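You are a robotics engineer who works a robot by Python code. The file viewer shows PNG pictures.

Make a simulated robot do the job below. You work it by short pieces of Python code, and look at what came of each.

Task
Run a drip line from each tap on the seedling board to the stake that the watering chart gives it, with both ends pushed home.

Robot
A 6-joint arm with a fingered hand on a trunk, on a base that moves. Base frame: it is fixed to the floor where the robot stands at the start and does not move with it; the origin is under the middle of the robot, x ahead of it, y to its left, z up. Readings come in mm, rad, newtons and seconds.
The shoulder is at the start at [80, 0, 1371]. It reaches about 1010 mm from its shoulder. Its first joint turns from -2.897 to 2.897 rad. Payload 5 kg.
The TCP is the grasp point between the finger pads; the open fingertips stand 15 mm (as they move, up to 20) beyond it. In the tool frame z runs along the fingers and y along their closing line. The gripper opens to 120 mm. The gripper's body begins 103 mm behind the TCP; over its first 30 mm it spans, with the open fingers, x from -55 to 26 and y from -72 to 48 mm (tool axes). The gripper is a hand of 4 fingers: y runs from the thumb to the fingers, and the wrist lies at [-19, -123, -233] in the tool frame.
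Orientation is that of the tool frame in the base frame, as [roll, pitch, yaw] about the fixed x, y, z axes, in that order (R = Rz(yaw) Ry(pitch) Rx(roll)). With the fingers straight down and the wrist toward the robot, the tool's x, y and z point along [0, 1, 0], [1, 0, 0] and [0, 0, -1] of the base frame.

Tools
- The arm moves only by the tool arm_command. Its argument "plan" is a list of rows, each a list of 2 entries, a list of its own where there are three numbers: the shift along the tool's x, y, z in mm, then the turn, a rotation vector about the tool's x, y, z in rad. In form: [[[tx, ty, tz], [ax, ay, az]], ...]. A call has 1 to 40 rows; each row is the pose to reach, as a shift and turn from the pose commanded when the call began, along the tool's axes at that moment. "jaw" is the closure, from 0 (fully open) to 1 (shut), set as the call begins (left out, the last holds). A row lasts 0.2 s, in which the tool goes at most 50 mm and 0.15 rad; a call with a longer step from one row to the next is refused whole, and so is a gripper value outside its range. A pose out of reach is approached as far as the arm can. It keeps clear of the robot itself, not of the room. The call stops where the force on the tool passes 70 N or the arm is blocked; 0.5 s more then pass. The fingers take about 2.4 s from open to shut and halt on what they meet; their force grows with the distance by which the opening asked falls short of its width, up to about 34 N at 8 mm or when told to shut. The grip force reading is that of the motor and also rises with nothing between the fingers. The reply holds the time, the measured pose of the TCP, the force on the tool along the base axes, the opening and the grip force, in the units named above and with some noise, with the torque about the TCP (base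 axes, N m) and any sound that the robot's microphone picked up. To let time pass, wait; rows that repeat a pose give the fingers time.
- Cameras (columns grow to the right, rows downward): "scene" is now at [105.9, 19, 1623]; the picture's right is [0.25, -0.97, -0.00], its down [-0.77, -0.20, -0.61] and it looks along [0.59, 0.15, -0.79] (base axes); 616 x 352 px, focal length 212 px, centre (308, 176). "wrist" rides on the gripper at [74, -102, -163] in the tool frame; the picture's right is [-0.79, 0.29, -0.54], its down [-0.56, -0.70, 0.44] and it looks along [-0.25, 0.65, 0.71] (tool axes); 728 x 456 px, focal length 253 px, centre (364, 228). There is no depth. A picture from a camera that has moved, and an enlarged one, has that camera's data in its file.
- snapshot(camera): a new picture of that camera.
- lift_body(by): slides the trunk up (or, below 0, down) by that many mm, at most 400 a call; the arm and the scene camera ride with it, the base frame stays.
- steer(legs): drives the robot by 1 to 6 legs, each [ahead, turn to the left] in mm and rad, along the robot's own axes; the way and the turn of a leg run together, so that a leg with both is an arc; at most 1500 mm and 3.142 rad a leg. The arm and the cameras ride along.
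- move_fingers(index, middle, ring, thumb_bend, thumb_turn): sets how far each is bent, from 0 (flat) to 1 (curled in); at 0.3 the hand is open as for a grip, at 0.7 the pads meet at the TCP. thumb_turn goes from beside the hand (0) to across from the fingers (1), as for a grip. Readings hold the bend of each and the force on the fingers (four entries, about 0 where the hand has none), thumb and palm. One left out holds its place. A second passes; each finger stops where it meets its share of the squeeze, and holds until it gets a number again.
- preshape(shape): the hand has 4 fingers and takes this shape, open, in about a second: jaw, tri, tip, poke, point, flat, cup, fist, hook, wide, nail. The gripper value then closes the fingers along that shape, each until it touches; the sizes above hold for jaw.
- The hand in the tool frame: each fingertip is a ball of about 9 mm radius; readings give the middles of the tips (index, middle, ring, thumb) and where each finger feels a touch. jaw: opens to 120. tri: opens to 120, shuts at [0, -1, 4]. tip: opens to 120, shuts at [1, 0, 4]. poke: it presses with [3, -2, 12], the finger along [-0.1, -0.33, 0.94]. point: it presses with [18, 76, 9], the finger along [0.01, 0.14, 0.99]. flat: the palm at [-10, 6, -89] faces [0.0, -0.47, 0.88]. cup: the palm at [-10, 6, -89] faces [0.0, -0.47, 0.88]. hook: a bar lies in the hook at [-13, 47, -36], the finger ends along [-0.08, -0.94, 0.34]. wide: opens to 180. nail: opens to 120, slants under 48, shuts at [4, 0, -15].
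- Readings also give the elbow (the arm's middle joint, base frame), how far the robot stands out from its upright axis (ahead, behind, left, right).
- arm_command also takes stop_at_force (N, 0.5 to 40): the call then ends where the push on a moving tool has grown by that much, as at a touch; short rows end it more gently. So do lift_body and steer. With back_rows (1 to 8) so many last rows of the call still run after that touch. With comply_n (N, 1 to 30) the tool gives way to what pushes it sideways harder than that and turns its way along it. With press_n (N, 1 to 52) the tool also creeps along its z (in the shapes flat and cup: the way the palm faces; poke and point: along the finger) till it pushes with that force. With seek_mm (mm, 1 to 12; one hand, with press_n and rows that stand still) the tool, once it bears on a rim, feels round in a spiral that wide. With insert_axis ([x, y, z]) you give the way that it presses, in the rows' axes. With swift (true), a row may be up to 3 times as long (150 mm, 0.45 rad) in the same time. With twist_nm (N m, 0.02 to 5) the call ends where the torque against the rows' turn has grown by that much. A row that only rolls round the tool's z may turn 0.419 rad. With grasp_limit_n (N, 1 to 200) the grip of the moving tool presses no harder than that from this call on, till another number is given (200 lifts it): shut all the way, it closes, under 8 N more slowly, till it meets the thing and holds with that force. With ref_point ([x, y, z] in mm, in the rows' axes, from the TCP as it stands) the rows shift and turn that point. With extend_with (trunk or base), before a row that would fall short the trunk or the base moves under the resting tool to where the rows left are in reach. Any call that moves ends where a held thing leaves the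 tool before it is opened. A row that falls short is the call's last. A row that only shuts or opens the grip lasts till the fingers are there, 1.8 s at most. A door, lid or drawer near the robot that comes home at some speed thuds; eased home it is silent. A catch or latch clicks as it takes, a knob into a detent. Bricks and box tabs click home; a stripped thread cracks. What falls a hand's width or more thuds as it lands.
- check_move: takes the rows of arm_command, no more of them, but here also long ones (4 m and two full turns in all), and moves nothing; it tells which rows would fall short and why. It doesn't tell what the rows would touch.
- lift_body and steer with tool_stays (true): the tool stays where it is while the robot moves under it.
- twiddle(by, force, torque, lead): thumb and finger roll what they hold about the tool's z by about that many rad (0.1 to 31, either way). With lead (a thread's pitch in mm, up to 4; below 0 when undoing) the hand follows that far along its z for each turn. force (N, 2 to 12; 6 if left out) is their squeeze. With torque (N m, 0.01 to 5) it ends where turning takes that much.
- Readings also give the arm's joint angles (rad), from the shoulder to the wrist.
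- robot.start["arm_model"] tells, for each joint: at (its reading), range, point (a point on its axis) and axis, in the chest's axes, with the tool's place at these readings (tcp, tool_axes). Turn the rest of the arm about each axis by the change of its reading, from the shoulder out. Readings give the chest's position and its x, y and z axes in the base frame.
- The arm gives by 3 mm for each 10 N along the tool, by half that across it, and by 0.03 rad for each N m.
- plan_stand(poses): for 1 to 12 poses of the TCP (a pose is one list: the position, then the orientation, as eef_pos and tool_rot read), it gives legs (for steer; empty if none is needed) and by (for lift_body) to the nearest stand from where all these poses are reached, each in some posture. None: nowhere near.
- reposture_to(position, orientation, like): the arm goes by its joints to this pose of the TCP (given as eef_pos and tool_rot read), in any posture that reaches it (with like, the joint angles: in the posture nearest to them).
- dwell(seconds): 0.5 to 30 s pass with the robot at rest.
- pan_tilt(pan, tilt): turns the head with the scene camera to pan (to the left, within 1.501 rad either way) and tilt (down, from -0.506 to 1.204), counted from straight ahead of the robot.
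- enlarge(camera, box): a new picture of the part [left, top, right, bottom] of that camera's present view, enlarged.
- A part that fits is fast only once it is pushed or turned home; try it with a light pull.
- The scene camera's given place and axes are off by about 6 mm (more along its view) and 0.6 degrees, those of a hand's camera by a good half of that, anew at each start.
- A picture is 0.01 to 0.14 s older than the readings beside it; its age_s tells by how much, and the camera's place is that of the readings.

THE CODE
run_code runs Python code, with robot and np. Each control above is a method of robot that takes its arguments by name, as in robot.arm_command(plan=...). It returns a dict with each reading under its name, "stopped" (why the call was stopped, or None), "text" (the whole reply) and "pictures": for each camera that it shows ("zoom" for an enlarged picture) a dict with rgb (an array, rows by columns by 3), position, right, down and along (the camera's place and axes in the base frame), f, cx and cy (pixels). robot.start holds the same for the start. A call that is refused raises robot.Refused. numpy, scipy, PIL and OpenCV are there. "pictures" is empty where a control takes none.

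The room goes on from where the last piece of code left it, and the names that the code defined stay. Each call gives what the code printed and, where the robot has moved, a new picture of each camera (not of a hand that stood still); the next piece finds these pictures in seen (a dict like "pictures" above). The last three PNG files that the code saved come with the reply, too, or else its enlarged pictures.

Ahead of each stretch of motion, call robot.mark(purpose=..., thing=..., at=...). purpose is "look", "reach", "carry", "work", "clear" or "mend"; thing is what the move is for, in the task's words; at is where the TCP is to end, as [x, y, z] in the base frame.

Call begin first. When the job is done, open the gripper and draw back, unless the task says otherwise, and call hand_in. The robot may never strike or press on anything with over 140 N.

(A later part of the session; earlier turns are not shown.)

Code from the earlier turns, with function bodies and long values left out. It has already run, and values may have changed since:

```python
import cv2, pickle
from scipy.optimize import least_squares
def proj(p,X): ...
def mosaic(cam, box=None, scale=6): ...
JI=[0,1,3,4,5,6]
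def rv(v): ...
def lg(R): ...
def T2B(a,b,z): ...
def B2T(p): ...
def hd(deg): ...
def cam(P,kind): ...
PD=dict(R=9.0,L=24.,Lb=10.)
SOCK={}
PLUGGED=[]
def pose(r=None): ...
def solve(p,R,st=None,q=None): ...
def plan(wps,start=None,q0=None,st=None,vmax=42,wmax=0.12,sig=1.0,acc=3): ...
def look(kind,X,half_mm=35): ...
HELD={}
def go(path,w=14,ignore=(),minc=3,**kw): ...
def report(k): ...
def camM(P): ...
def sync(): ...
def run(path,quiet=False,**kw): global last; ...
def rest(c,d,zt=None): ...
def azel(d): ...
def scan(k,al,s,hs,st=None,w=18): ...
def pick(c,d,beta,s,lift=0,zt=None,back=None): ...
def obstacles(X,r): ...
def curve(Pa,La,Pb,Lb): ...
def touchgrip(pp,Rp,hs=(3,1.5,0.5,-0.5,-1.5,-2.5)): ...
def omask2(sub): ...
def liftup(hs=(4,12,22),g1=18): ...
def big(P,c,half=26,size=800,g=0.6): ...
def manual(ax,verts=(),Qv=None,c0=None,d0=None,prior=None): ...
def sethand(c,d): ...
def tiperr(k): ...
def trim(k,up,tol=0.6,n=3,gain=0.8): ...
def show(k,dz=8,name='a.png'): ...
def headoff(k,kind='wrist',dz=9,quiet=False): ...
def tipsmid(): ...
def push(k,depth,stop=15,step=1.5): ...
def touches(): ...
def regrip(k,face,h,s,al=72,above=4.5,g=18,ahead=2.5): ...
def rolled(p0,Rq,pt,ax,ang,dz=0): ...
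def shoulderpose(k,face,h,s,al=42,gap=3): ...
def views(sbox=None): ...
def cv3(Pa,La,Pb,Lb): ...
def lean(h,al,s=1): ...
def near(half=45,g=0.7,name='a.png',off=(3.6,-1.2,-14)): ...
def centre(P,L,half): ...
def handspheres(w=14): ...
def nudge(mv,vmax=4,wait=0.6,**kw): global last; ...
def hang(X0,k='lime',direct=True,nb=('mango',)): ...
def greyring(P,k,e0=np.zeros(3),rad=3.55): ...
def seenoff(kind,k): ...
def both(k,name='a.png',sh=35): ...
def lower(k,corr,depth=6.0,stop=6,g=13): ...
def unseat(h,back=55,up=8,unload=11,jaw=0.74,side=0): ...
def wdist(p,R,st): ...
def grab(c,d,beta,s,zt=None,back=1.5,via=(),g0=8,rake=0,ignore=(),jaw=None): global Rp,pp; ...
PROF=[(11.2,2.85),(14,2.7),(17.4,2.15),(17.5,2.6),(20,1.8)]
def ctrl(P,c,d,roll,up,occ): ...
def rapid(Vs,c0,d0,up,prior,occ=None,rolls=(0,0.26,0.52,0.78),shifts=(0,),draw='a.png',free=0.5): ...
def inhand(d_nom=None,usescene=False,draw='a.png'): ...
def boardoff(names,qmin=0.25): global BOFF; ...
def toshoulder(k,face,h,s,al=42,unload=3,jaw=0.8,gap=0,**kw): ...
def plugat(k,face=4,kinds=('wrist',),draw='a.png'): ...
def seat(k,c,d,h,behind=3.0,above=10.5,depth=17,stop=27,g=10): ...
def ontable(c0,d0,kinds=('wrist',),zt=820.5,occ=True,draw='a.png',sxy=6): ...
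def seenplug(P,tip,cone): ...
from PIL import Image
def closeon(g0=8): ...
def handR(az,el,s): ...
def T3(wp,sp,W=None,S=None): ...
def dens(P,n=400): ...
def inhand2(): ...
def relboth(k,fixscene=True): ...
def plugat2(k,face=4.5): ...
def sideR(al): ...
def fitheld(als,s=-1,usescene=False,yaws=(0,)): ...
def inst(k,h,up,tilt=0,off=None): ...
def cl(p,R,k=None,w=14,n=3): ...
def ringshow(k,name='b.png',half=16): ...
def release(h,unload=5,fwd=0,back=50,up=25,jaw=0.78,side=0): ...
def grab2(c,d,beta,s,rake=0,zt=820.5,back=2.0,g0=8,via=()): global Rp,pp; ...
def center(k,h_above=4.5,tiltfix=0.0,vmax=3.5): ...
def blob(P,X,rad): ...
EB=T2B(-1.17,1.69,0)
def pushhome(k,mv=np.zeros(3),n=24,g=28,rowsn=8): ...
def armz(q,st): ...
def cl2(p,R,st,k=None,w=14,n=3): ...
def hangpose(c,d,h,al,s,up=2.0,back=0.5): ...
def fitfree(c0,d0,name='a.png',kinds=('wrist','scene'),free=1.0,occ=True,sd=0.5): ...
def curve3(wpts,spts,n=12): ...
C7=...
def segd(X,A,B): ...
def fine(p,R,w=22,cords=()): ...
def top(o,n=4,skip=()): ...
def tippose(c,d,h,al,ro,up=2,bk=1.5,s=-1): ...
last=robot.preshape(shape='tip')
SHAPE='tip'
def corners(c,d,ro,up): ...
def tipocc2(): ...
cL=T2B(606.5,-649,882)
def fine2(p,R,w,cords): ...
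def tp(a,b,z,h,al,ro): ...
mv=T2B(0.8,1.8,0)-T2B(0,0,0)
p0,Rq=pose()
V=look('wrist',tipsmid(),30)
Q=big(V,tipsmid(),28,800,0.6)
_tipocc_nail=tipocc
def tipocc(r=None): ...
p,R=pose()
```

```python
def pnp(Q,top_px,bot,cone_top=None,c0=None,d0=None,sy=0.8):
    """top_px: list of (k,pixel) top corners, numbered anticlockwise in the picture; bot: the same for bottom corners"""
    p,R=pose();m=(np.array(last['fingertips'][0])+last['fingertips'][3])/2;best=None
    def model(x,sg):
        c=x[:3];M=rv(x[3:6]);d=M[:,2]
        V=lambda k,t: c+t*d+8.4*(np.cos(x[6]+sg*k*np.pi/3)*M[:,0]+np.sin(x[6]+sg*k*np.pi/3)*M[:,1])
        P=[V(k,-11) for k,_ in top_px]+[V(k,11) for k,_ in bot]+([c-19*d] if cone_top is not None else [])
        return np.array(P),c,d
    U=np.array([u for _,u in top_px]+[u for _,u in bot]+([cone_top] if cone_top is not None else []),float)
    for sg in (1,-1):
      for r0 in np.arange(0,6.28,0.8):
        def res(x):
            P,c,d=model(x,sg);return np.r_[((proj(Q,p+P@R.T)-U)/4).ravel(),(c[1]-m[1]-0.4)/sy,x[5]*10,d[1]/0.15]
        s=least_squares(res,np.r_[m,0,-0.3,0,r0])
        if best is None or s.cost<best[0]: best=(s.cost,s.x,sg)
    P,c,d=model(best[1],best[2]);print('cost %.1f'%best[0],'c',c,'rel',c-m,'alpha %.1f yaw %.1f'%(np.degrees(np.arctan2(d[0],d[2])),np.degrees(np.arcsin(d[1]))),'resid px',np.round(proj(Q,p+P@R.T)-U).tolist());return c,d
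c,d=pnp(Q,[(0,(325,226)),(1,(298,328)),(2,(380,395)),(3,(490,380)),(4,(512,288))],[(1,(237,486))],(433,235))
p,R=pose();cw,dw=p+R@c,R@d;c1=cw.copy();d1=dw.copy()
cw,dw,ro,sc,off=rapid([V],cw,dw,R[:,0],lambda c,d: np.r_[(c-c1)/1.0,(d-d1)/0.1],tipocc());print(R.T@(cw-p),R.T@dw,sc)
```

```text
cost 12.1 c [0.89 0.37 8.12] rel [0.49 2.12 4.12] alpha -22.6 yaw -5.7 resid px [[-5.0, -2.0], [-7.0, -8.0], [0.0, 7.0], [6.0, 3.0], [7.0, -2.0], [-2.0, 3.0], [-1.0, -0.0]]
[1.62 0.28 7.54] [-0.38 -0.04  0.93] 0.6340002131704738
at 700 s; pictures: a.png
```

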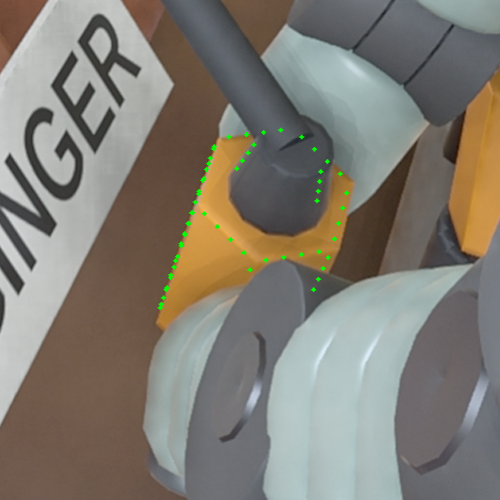

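```python
p,R=pose()
for yy in (-1.5,-0.7):
    def prior(c,d):
        e=R.T@(c-p);dt=R.T@d;return np.array([(e[1]-yy)/0.25,dt[1]/0.08,(e[0]-2.3)/3,(e[2]-6)/3])
    c_,d_,ro,sc,off=rapid([V],p+R@np.array([2.3,yy,6.0]),R@np.array([-0.38,-0.04,0.924]),R[:,0],prior,tipocc(),shifts=(-1,0,1),draw='a.png')
    c,d=R.T@(c_-p),R.T@d_;print(yy,c,d,'tip',c+20*d,round(sc,2),np.degrees(ro))
HELD.update(c=c,d=d,roll=ro,Vs=[V],off=np.zeros(2))
for H_ in (0,-10,-20,-30):
    p,R=inst('t6',H_,0,0);print(H_,top(fine2(p,R,12,[('c7',C7)]),4,skip=('t6',)),solve(p,R)[JI])
```

```text
-1.5 [ 3.77 -1.57  2.05] [-0.37  0.06  0.93] tip [-3.65 -0.42 20.59] 0.71 25.492218264243544
-0.7 [ 3.44 -0.8   2.94] [-0.37  0.07  0.93] tip [-3.94  0.69 21.47] 0.68 25.20313562946637
0 [('t7', 0.3, 2), ('c7', 4.8, 4), ('t5', 10.8, 11), ('pipe', 17.4, 0)] [ 0.2   0.03  2.29 -0.6  -1.88  1.37]
-10 [('t7', 5.5, 2), ('t5', 11.0, 11), ('c7', 11.8, 4), ('pipe', 17.4, 0)] [ 0.15  0.07  2.23 -0.7  -1.97  1.52]
-20 [('t7', 11.0, 2), ('t5', 11.9, 11), ('pipe', 17.4, 0), ('c7', 18.7, 2)] [ 0.12  0.12  2.17 -0.78 -2.07  1.66]
-30 [('t5', 13.7, 11), ('t7', 16.7, 2), ('pipe', 17.4, 0), ('label ginger', 22.4, 12)] [ 0.1   0.18  2.09 -0.83 -2.16  1.8 ]
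at 700 s; pictures: a.png
```

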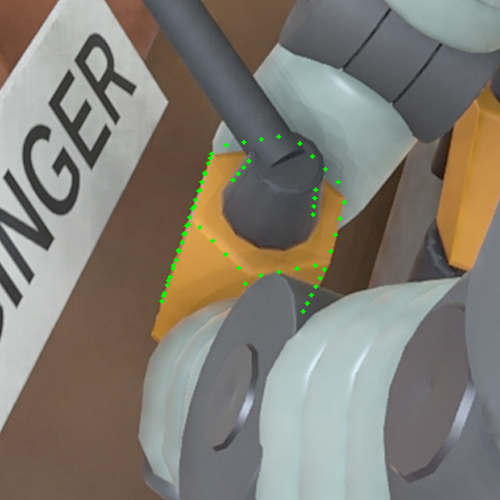

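```python
print(PD,PROF)
V=look('wrist',tipsmid(),20);Q=big(V,tipsmid()+[0,0,2],16,1100,0.7);im=Q['show'].astype(np.float32)
im=np.clip((im-im.mean((0,1)))*1.5+im.mean((0,1))+1.2*(im-cv2.GaussianBlur(im,(0,0),12)),0,255).astype(np.uint8)
Image.fromarray(im).save('b.png')
```

```text
{'R': 8.0, 'L': 22.0, 'Lb': 9.0, 'c0': 4.3, 'c1': 3.2, 'cl': 8.0} [(11.2, 2.85), (14, 2.7), (17.4, 2.15), (17.5, 2.6), (20, 1.8)]
at 700 s; pictures: b.png
```

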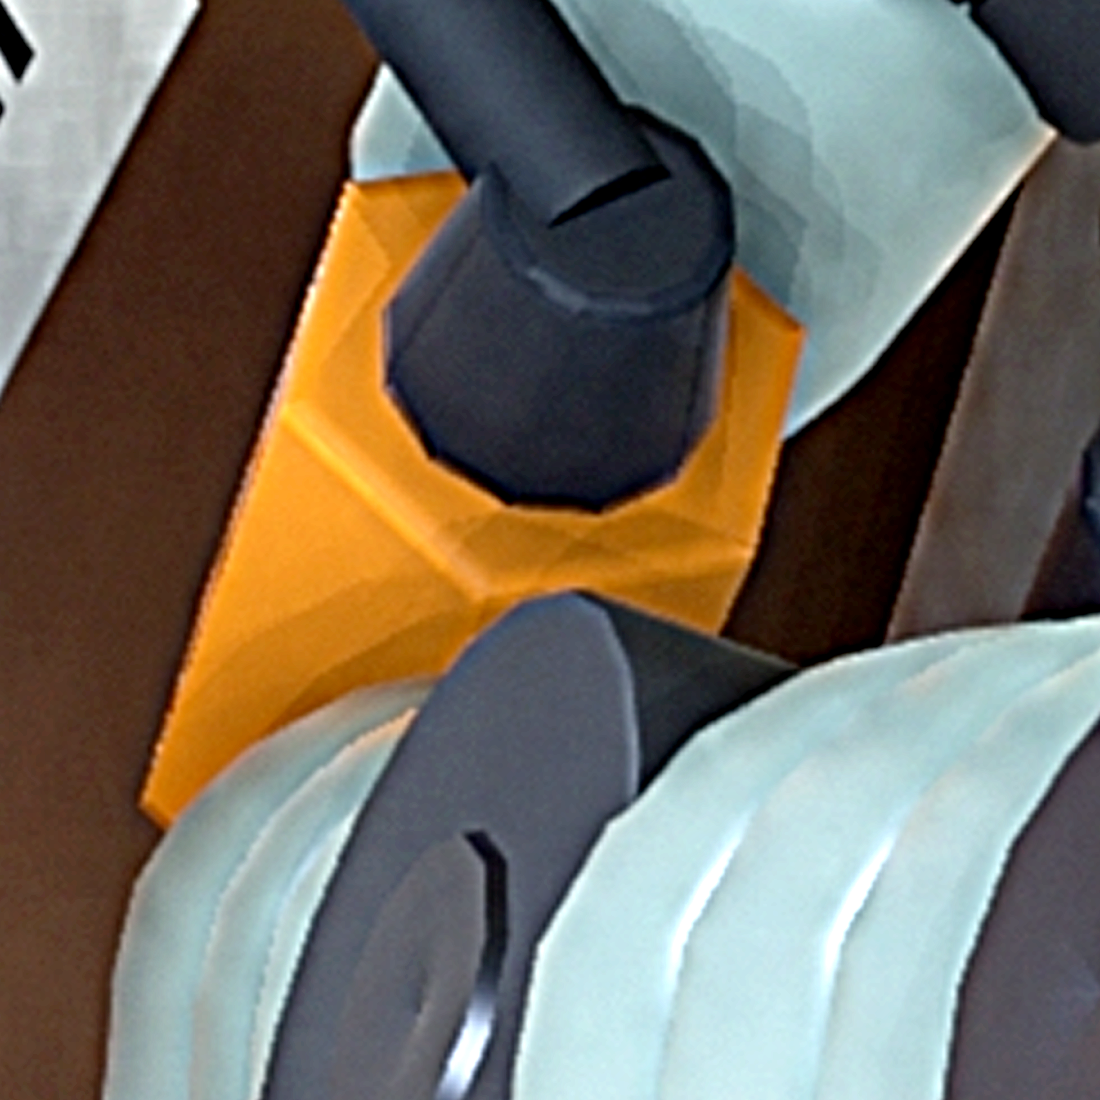

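```python
def pnp(Q,top_px,bot,cone_top=None,yy=None,sy=0.4,RH=7.85,px=6):
    p,R=pose();m=(np.array(last['fingertips'][0])+last['fingertips'][3])/2;best=None;yy=m[1]+0.9 if yy is None else yy
    def model(x,sg):
        c=x[:3];M=rv(x[3:6]);d=M[:,2]
        V=lambda k,t: c+t*d+RH*(np.cos(x[6]+sg*k*np.pi/3)*M[:,0]+np.sin(x[6]+sg*k*np.pi/3)*M[:,1])
        P=[V(k,-11) for k,_ in top_px]+[V(k,11) for k,_ in bot]+([c-19*d] if cone_top is not None else [])
        return np.array(P),c,d
    U=np.array([u for _,u in top_px]+[u for _,u in bot]+([cone_top] if cone_top is not None else []),float)
    for sg in (1,-1):
      for r0 in np.arange(0,6.28,0.8):
        def res(x):
            P,c,d=model(x,sg);return np.r_[((proj(Q,p+P@R.T)-U)/px).ravel(),(c[1]-yy)/sy,x[5]*10,d[1]/0.15]
        s=least_squares(res,np.r_[m,0,-0.3,0,r0])
        if best is None or s.cost<best[0]: best=(s.cost,s.x,sg)
    P,c,d=model(best[1],best[2]);print('cost %.1f'%best[0],'c',c,'rel',c-m,'alpha %.1f yaw %.1f'%(np.degrees(np.arctan2(d[0],d[2])),np.degrees(np.arcsin(d[1]))),'tip',c+20*d,'resid px',np.round(proj(Q,p+P@R.T)-U).tolist());return c,d
c,d=pnp(Q,[(0,(346,181)),(1,(279,414)),(2,(482,595)),(3,(754,556)),(4,(806,326))],[(1,(140,803))],(610,210))
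HELD.update(c=c,d=d)
```

```text
cost 2.9 c [ 2.3  -1.15  5.49] rel [1.9  0.6  1.49] alpha -21.8 yaw -4.1 tip [-5.1  -2.57 24.02] resid px [[2.0, 5.0], [4.0, -5.0], [4.0, 4.0], [-5.0, -2.0], [-6.0, 1.0], [2.0, -3.0], [-0.0, -1.0]]
at 700 s; pictures: none, as the robot has not moved
```

```python
H=-8;BOFF=EB.copy()
pe,Re=inst('t6',H,9+24,0);pn,Rn=pose()
path=plan([(pn+[0,0,14]+(pe-pn)*[0.15,0.15,0],rv(lg(Re@Rn.T)*0.3)@Rn),(pe,Re)],vmax=8,wmax=0.06,sig=0.8)
print([top(fine2(p,R,12,[('c7',C7)]),1) for p,R in path])
go(path+[path[-1]],w=12,minc=-6,grasp_limit_n=12);touches()
e=ringshow('t6')
boardoff(['t6','t5','t4'])
```

```text
[[('c7', 5.3, 4)], [('c7', 5.8, 4)], [('c7', 6.4, 2)], [('c7', 6.3, 2)], [('c7', 7.4, 2)], [('c7', 9.8, 2)], [('c7', 12.1, 2)], [('c7', 13.4, 2)]]
rows 9 ikerr 0.0 margin 0.18 dq 0.05 min|j6| 1.51 wd 409 qend [ 0.19 -0.    2.39 -0.62 -1.77  1.13] [('pot ginger', (9, 0)), ('t6', (12, 0)), ('t7', (12, 0)), ('t5', (16, 0))]
t 702.0 T [ 563.36 -637.48  930.79] F [0.9, -0.4, -0.2] Tq [-0.01, 0.02, 0.0] w 6.4 gf 5.6 ff [6.1, 0.0, 0.1, 0.0, 6.0, 0.0] tips [2.2, 12.2, 6.1] [-1.2, -15.8, 3.8] q [0.199, -0.007, 0.0, 2.395, -0.613, -1.777, 1.117] stop: None
   > touch: [[1.9, 5.7, 4.7], -, -, [-0.5, -8.1, 5.2]]
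   > joints allow a turn about the tool's z of: [0.349, -2.443]
   miss [-0.68 -0.13  0.18] [-0.19  0.03  0.1 ]
   touch offsets [-0.3 -6.5 -1.4] [0.7 7.7 1.4]
ring [-0.62  2.45  0.  ] 0.53 3.2
  board offset [-0.83  1.79  0.  ] [('t6', np.float64(2.15), np.float64(2.95), np.float64(0.08), 1), ('t5', np.float64(-0.95), np.float64(-0.17), np.float64(0.45), 2), ('t4', np.float64(-0.45), np.float64(0.22), np.float64(0.46), 5)]
at 702 s; pictures: scene, wrist, b.png
```

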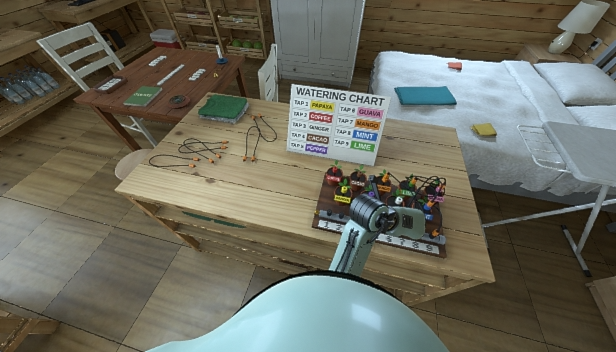

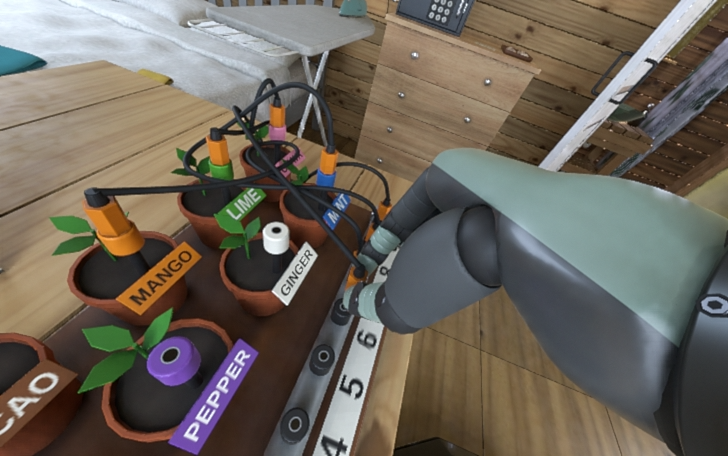

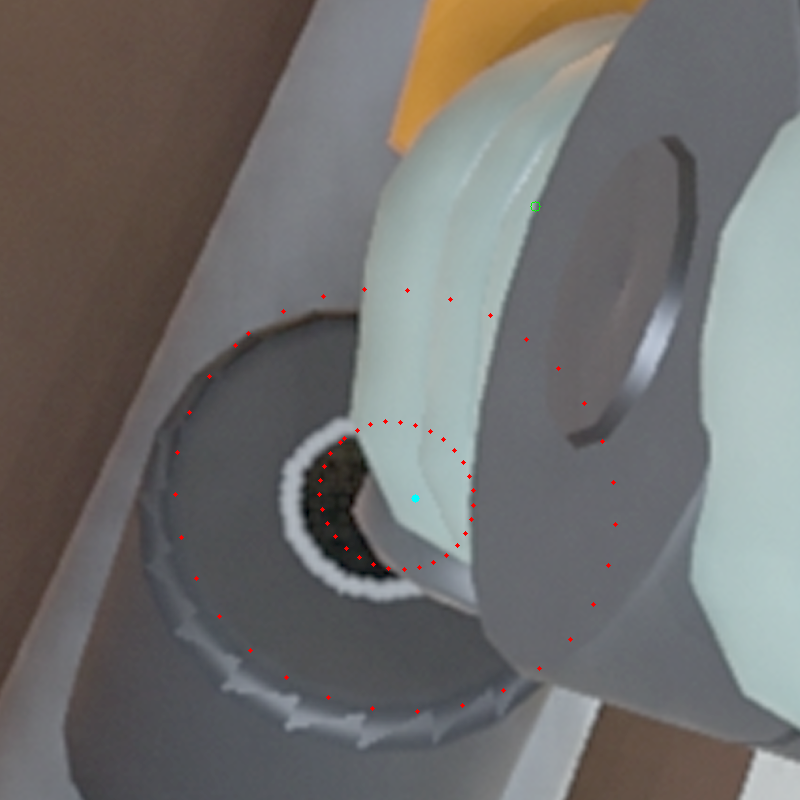

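```python
BOFF=T2B(-0.65,2.25,0)-T2B(0,0,0)
def heldpic(name='b.png',half=16,overlay=True):
    p,R=pose();c=p+R@HELD['c'];d=R@HELD['d']
    V=look('wrist',c-3*d,20);Q=big(V,c-3*d,half,1100,0.7);im=Q['show'].astype(np.float32)
    im=np.clip((im-im.mean((0,1)))*1.4+im.mean((0,1))+1.0*(im-cv2.GaussianBlur(im,(0,0),12)),0,255).astype(np.uint8)
    if overlay:
        for t in (-19,-11,11,20): u=proj(Q,c+t*d);cv2.circle(im,(int(u[0]),int(u[1])),6,(0,255,0),2)
    Image.fromarray(im).save(name);return V,Q
V,Q=heldpic()
```

```text
at 702 s; pictures: b.png
```

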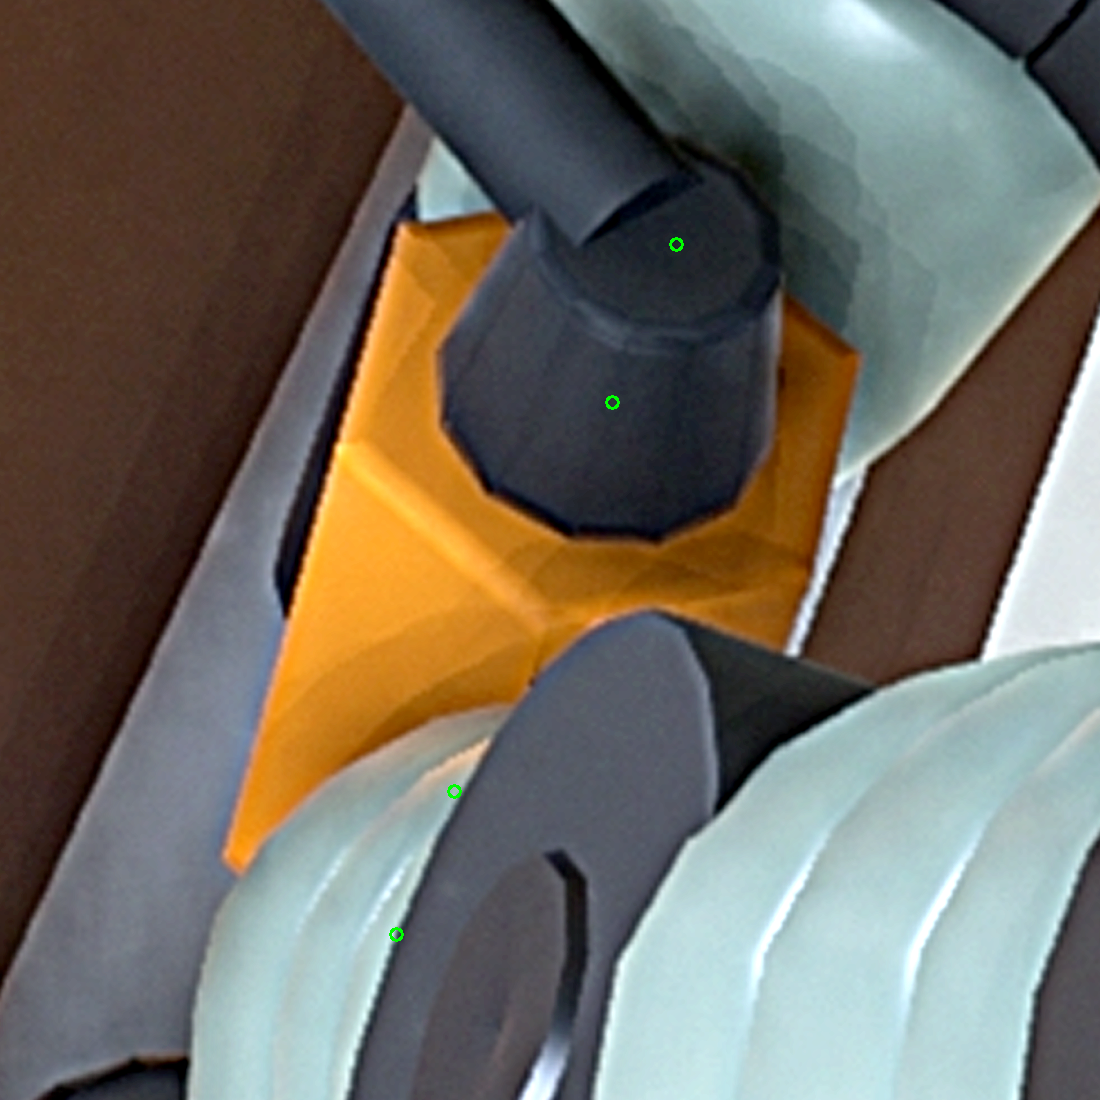

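```python
c,d=pnp(Q,[(0,(399,223)),(1,(337,447)),(2,(542,623)),(3,(812,575)),(4,(862,352))],[(1,(223,858))],(658,245))
HELD.update(c=c,d=d)
robot.mark(purpose='work',thing='drip line end into tap 6',at=(SOCK['t6']+[0,0,14]).round().tolist())
center('t6',4.5,1.0,vmax=6);touches()
V,Q=heldpic()
boardoff(['t5','t4'])
```

```text
cost 3.3 c [ 2.   -1.03  5.87] rel [1.5  0.77 0.92] alpha -24.0 yaw -4.8 tip [-6.1  -2.71 24.08] resid px [[2.0, 3.0], [3.0, -0.0], [4.0, 5.0], [-3.0, 3.0], [-5.0, 2.0], [1.0, -4.0], [-2.0, -9.0]]
tiperr [0.67 1.11 2.85] [0.9, 0.4, 0.0]
   touch offsets [ 0.  -6.6 -0.9] [0.2 8.2 1.1]
  board offset [-1.24  1.5   0.  ] [('t5', np.float64(-1.1), np.float64(0.01), np.float64(0.54), 5), ('t4', np.float64(-1.1), np.float64(-0.2), np.float64(0.34), 12)]
at 704 s; pictures: scene, wrist, b.png
```

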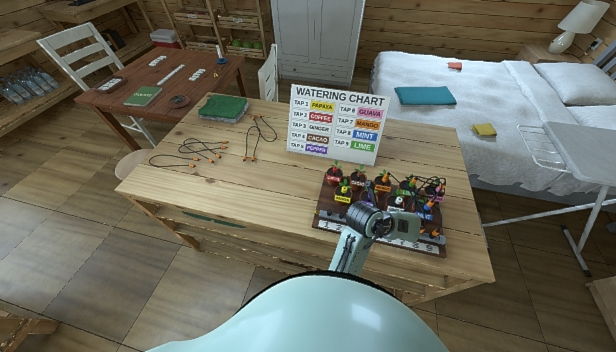

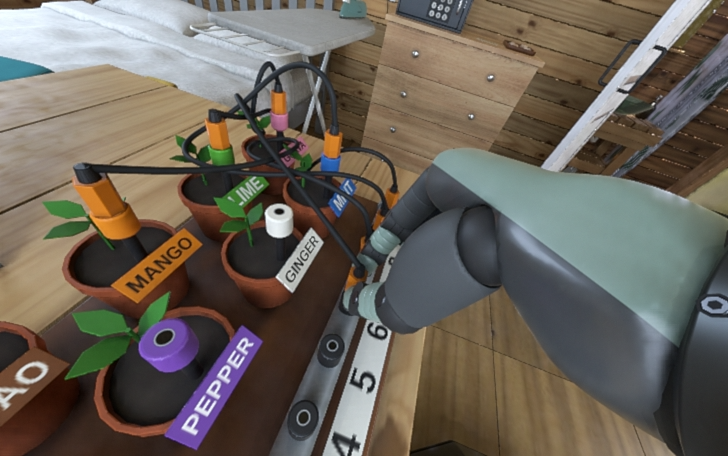

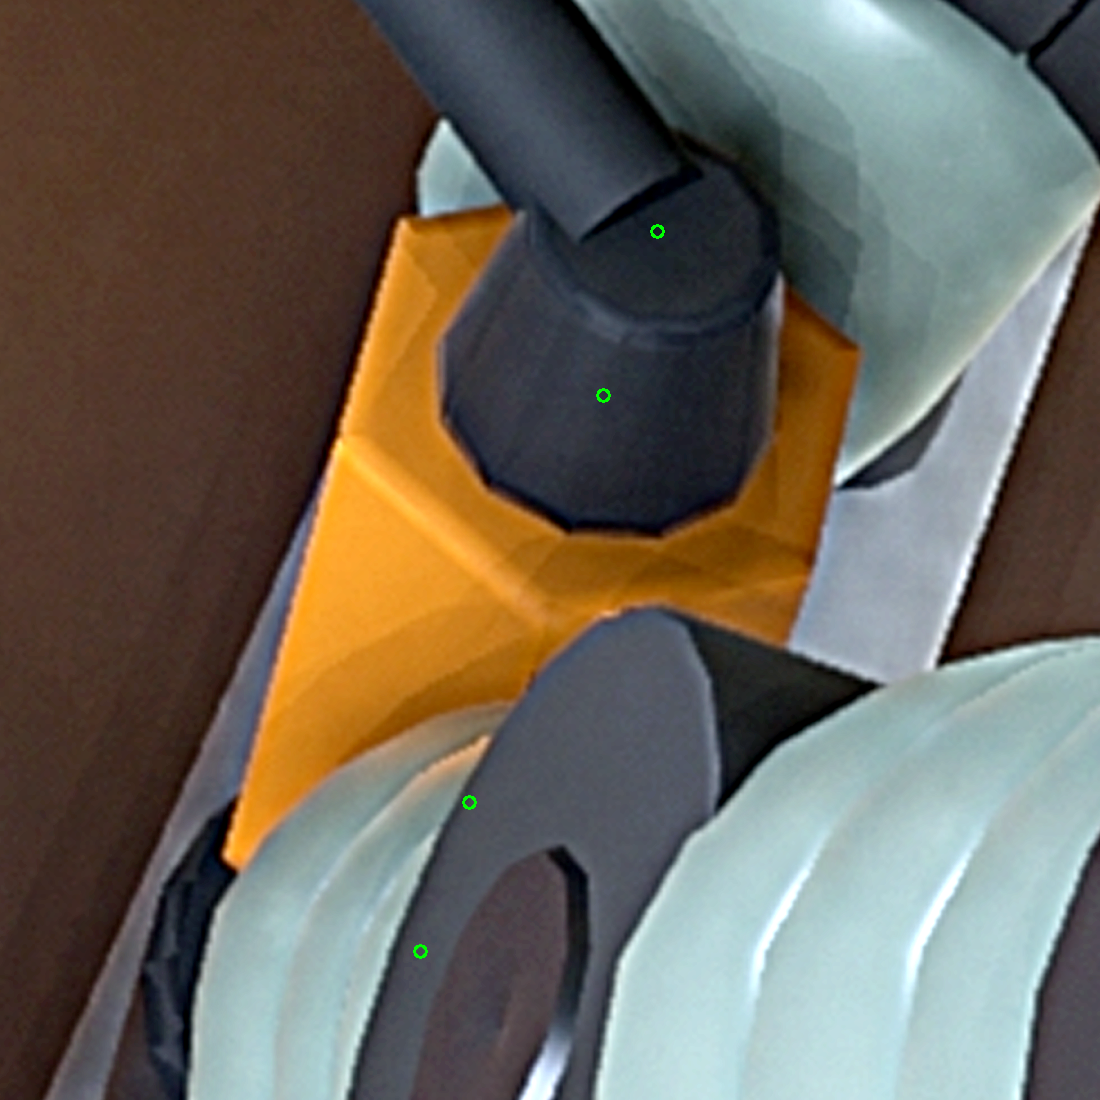

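```python
BOFF=T2B(-0.95,2.1,0)-T2B(0,0,0)
corr=-tiperr('t6')*[1,1,0];print(B2T(corr))
lower('t6',corr,depth=7.5,stop=5,g=16);touches()
V,Q=heldpic()
```

```text
[-0.97 -1.26  0.  ]
t 705.6 T [ 562.89 -636.53  902.22] F [1.2, 0.3, 4.2] Tq [-0.02, -0.01, -0.03] w 6.3 gf 15.7 ff [16.2, 0.1, 0.0, 0.0, 15.0, 0.1] tips [1.9, 9.5, 4.9] [-1.0, -13.0, 3.2] q [0.197, -0.084, 0.0, 2.351, -0.6, -1.649, 1.211] stop: None
   > mean force: [1.47, -0.29, 3.98]
   > touch: [[1.8, 4.2, 4.5], -, -, [0.0, -8.6, 2.8]]
   > joints allow a turn about the tool's z of: [0.524, -2.618]
   miss [-1.47  0.28  2.79] [-0.02 -0.26 -0.06]
tip [-1.37  0.23 -4.7 ]
   touch offsets [-0.1 -5.3 -0.4] [ 1.   4.4 -0.4]
at 706 s; pictures: scene, wrist, b.png
```

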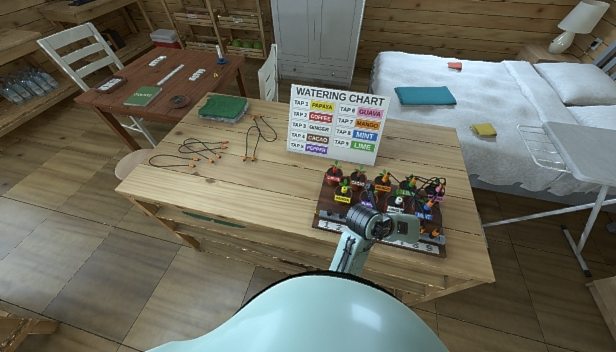

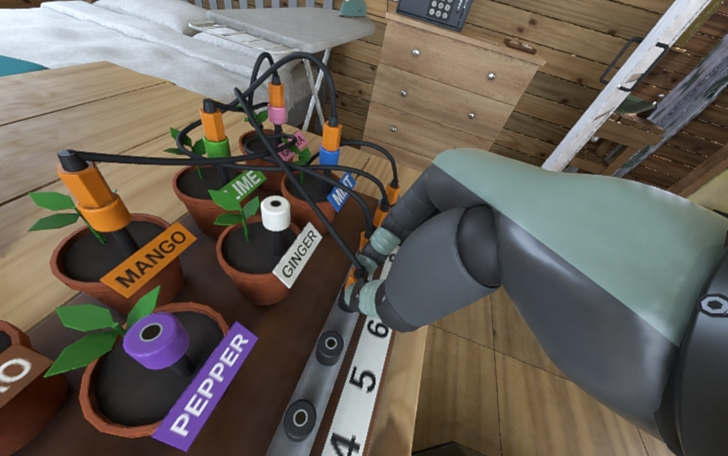

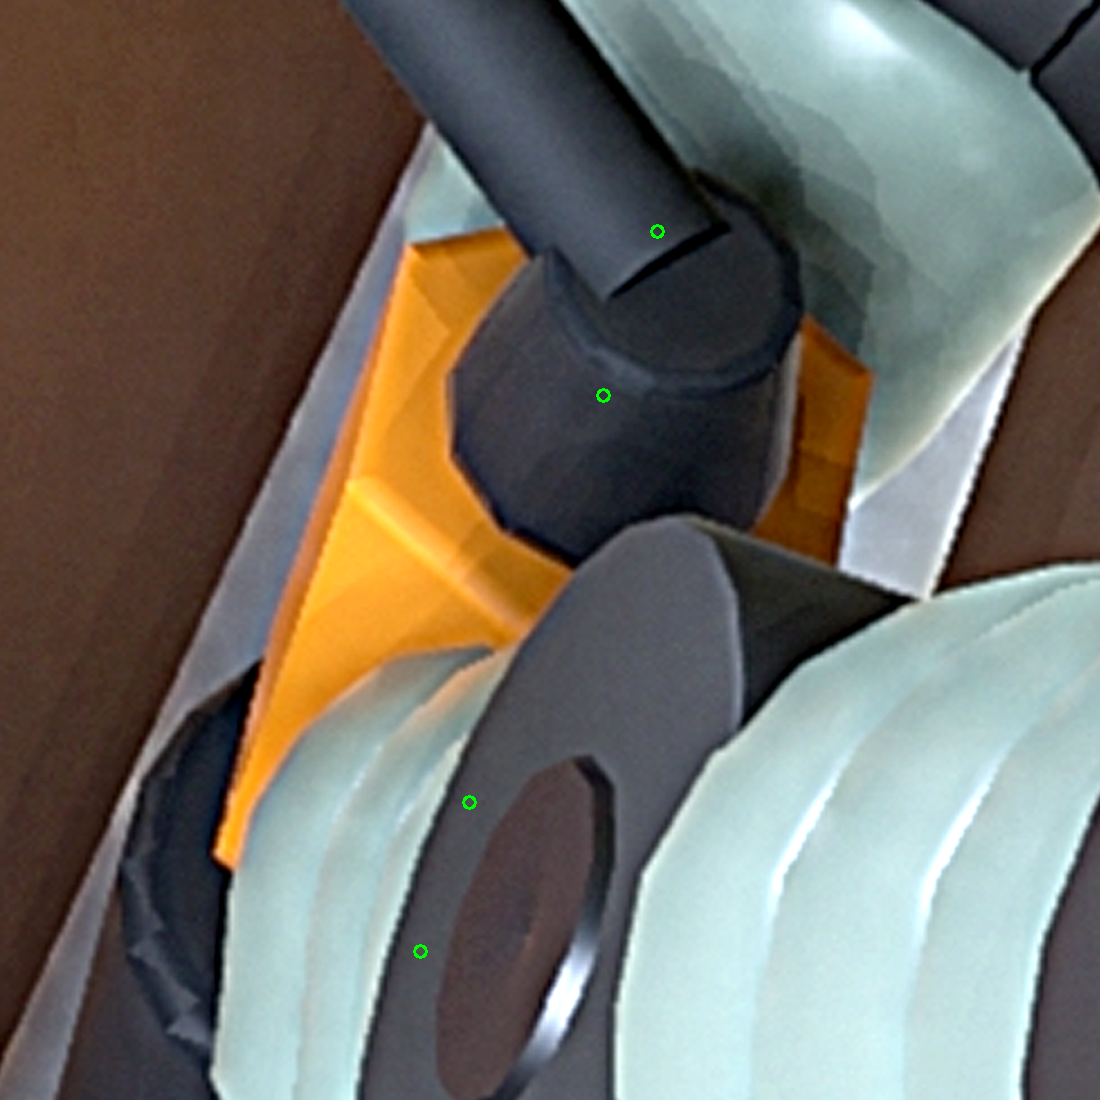

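```python
c,d=pnp(Q,[(0,(411,246)),(1,(352,480)),(4,(872,372))],[(1,(214,858))],(675,282))
HELD.update(c=c,d=d);p,R=pose();print('tip',B2T(tiperr('t6')),azel(R@d))
im=Q['show'].copy()
for z_ in (0,):
  for r_ in (9.0,10.0):
    for t in np.arange(0,6.28,0.1): u=proj(Q,SOCK['t6']+BOFF+[r_*np.cos(t),r_*np.sin(t),z_-(r_-9)]);cv2.circle(im,(int(u[0]),int(u[1])),2,(255,0,0),-1)
Image.fromarray(im).save('a.png')
```

```text
cost 2.4 c [ 1.62 -1.08  6.47] rel [1.17 0.67 2.42] alpha -21.5 yaw -2.8 tip [-5.72 -2.05 25.05] resid px [[-1.0, 4.0], [3.0, 0.0], [-7.0, 4.0], [3.0, -4.0], [2.0, -5.0]]
tip [-0.6  -0.47 -5.37] (np.float64(-38.2), np.float64(-87.0))
at 706 s; pictures: a.png
```

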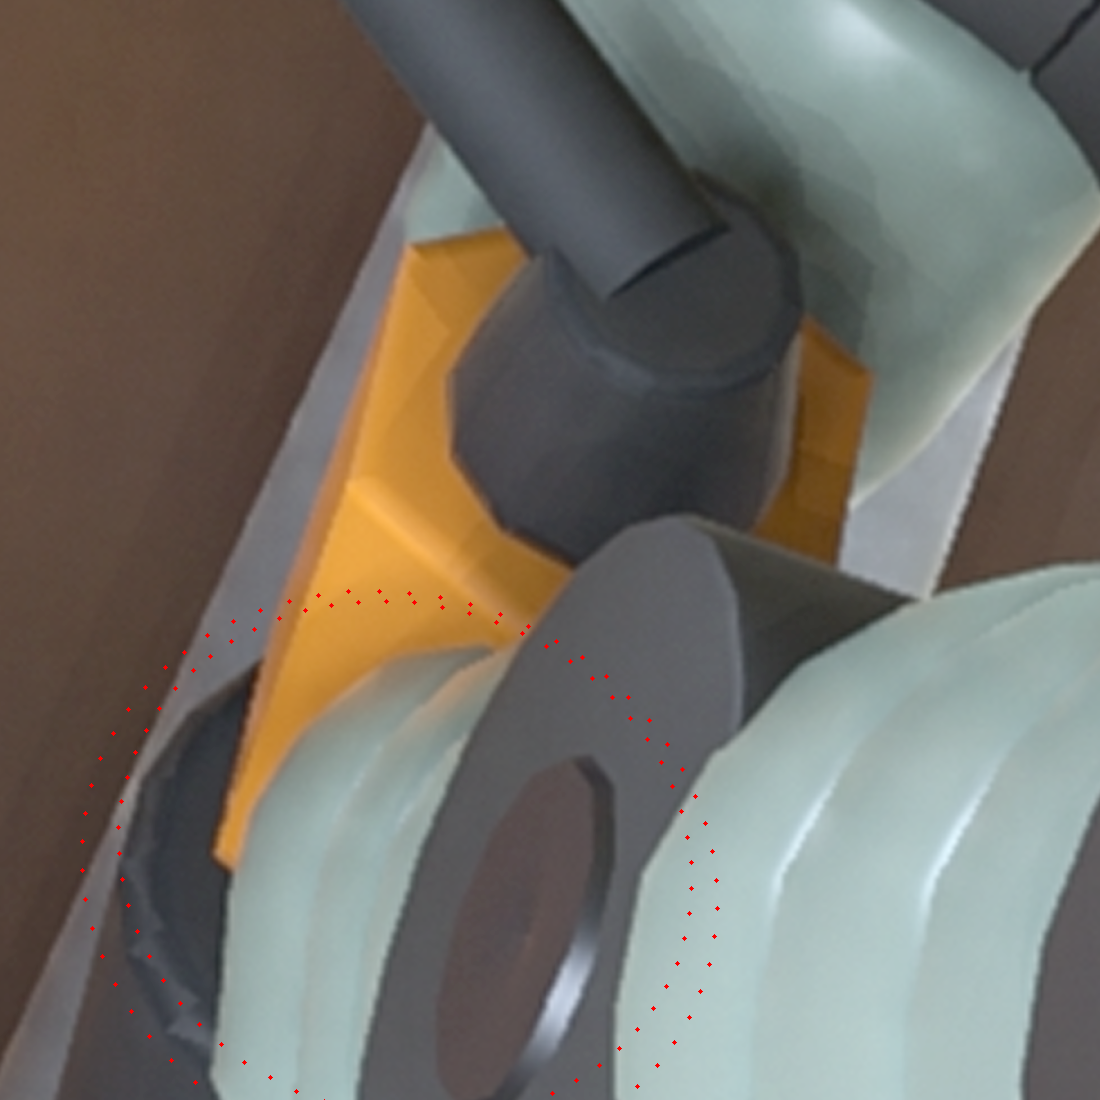

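```python
snap=pushhome('t6',mv=hd(-30)*1.0,n=24,g=28);print(snap);touches()
V,Q=heldpic()
```

```text
t 707.6 T [ 563.82 -637.26  896.12] F [-0.3, -0.1, 23.6] Tq [0.06, -0.01, 0.01] w 5.7 gf 27.9 ff [31.3, 0.0, 0.1, 0.0, 30.6, 0.1] tips [1.9, 9.5, 4.9] [0.1, -11.9, 3.3] q [0.199, -0.101, 0.0, 2.335, -0.597, -1.607, 1.239] stop: None
   > mean force: [-0.19, -0.64, 21.84]
   > touch: [[2.2, 5.3, 3.3], -, -, [-0.2, -9.3, 3.0]]
   > joints allow a turn about the tool's z of: [0.524, -2.618]
   > heard: snap
   miss [ 0.07 -0.22 -6.09] [ 0.17 -0.9   0.19]
tips mid [-1.98 -0.3  10.44]
True
   touch offsets [ 0.3 -4.2 -1.6] [-0.3  2.6 -0.3]
at 708 s; pictures: scene, wrist, b.png
```

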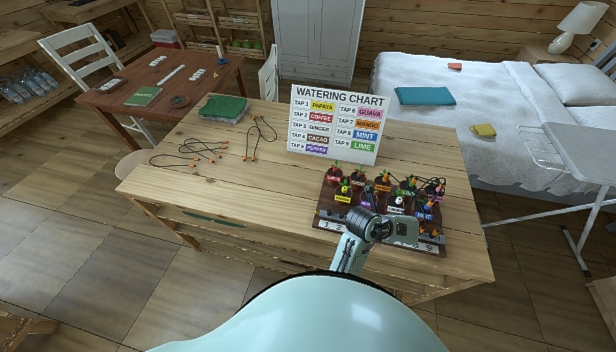

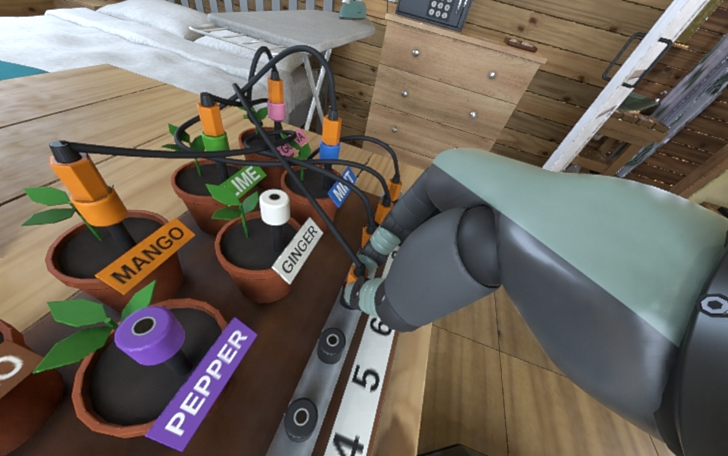

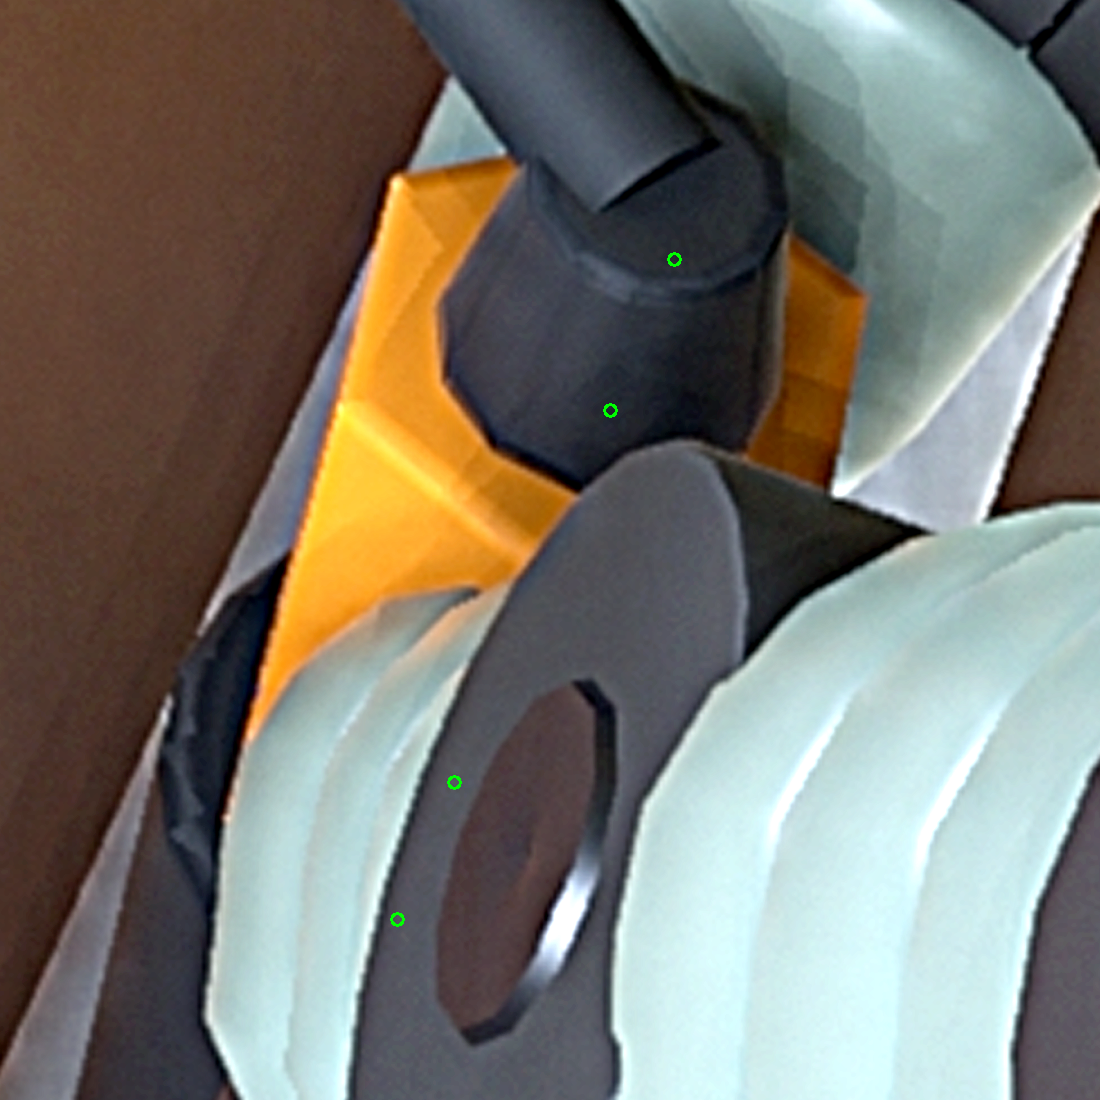

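```python
release(H,unload=8,back=48,up=55,jaw=0.82,side=14)
PLUGGED.append('t6')
W0,Sm=views([130,90,470,260])
```

```text
t 710.0 T [ 518.6  -616.15  947.76] F [-0.2, 0.3, 0.3] Tq [0.05, -0.01, 0.02] w 24.5 gf 0.0 ff [0.0, 0.0, 0.1, 0.0, 0.0, 0.1] tips [1.6, 19.7, 5.4] [0.4, -22.1, 3.4] q [0.152, -0.115, 0.0, 2.548, -0.644, -1.801, 1.141] stop: None
   > joints allow a turn about the tool's z of: [0.175, 0.0]
   miss [  0.36   0.56 -11.36] [-0.15  0.79 -0.08]
at 710 s; pictures: scene, wrist, w.png
```

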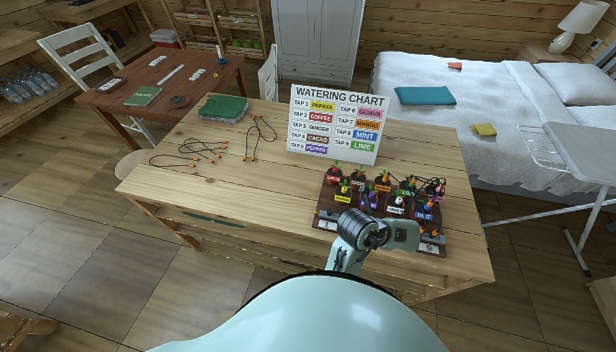

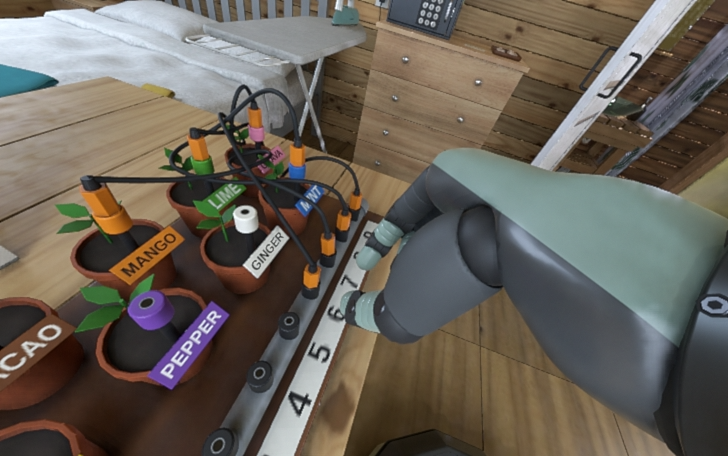

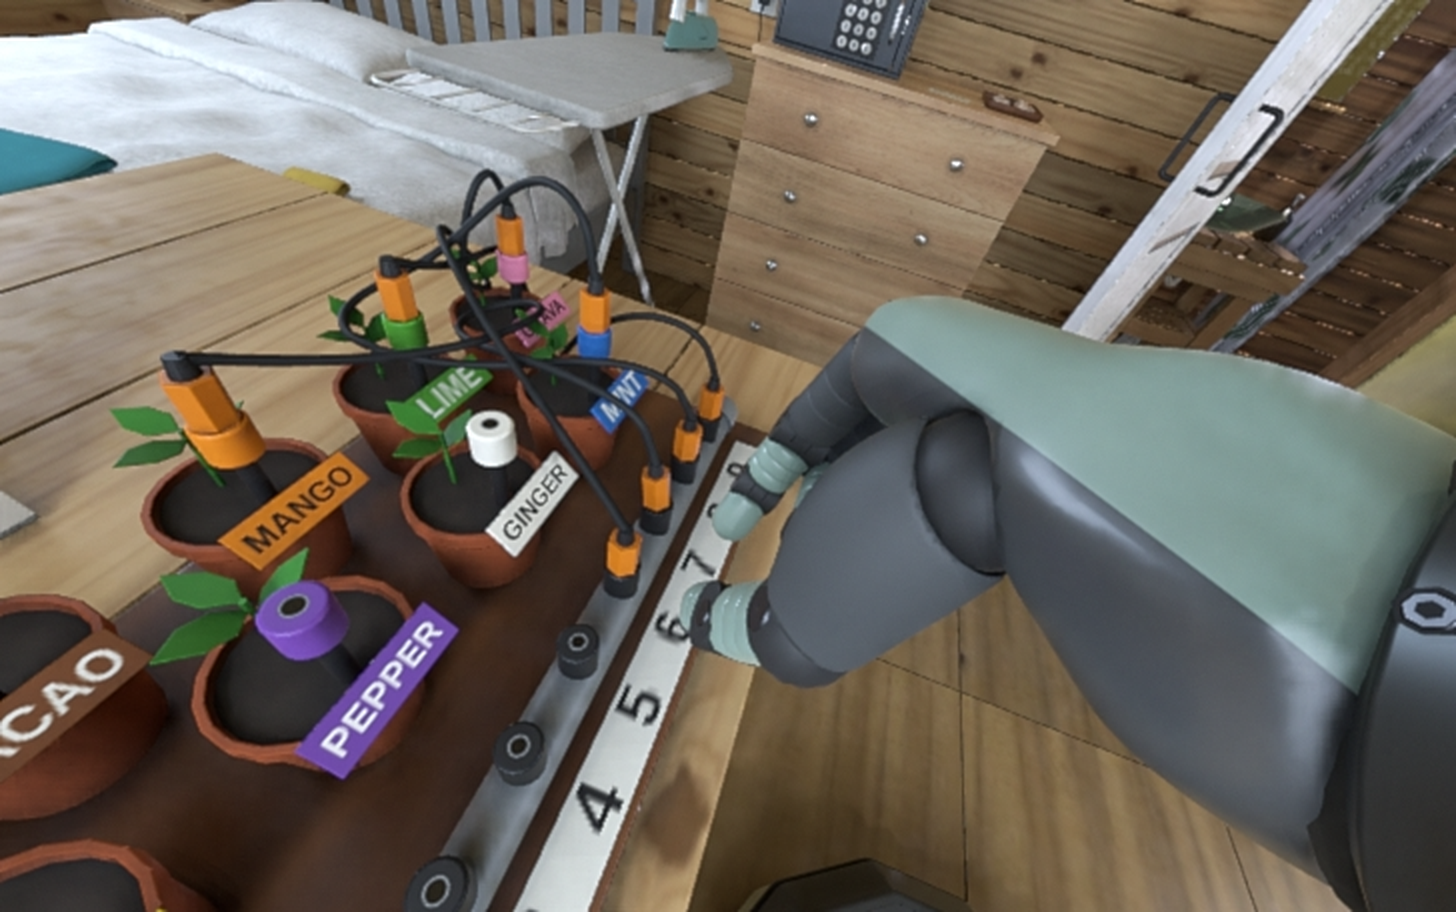

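```python
ims=[]
for k in ['t9','t8','t7','t6','guava','lime','mint','mango']:
    X=SOCK[k]+EB+[0,0,6];Qk=big(look('wrist',X,26),X,24,380,0.65);im=Qk['show'].copy();cv2.putText(im,k,(5,25),0,0.8,(255,255,0),2);ims.append(im)
Image.fromarray(np.vstack([np.hstack(ims[:4]),np.hstack(ims[4:])])).save('a.png')
Sm=cam(mosaic('scene',[135,95,300,190],6),'scene');Image.fromarray(Sm['rgb']).resize((1485,855),Image.LANCZOS).save('s.png')
```

```text
at 710 s; pictures: a.png, s.png
```

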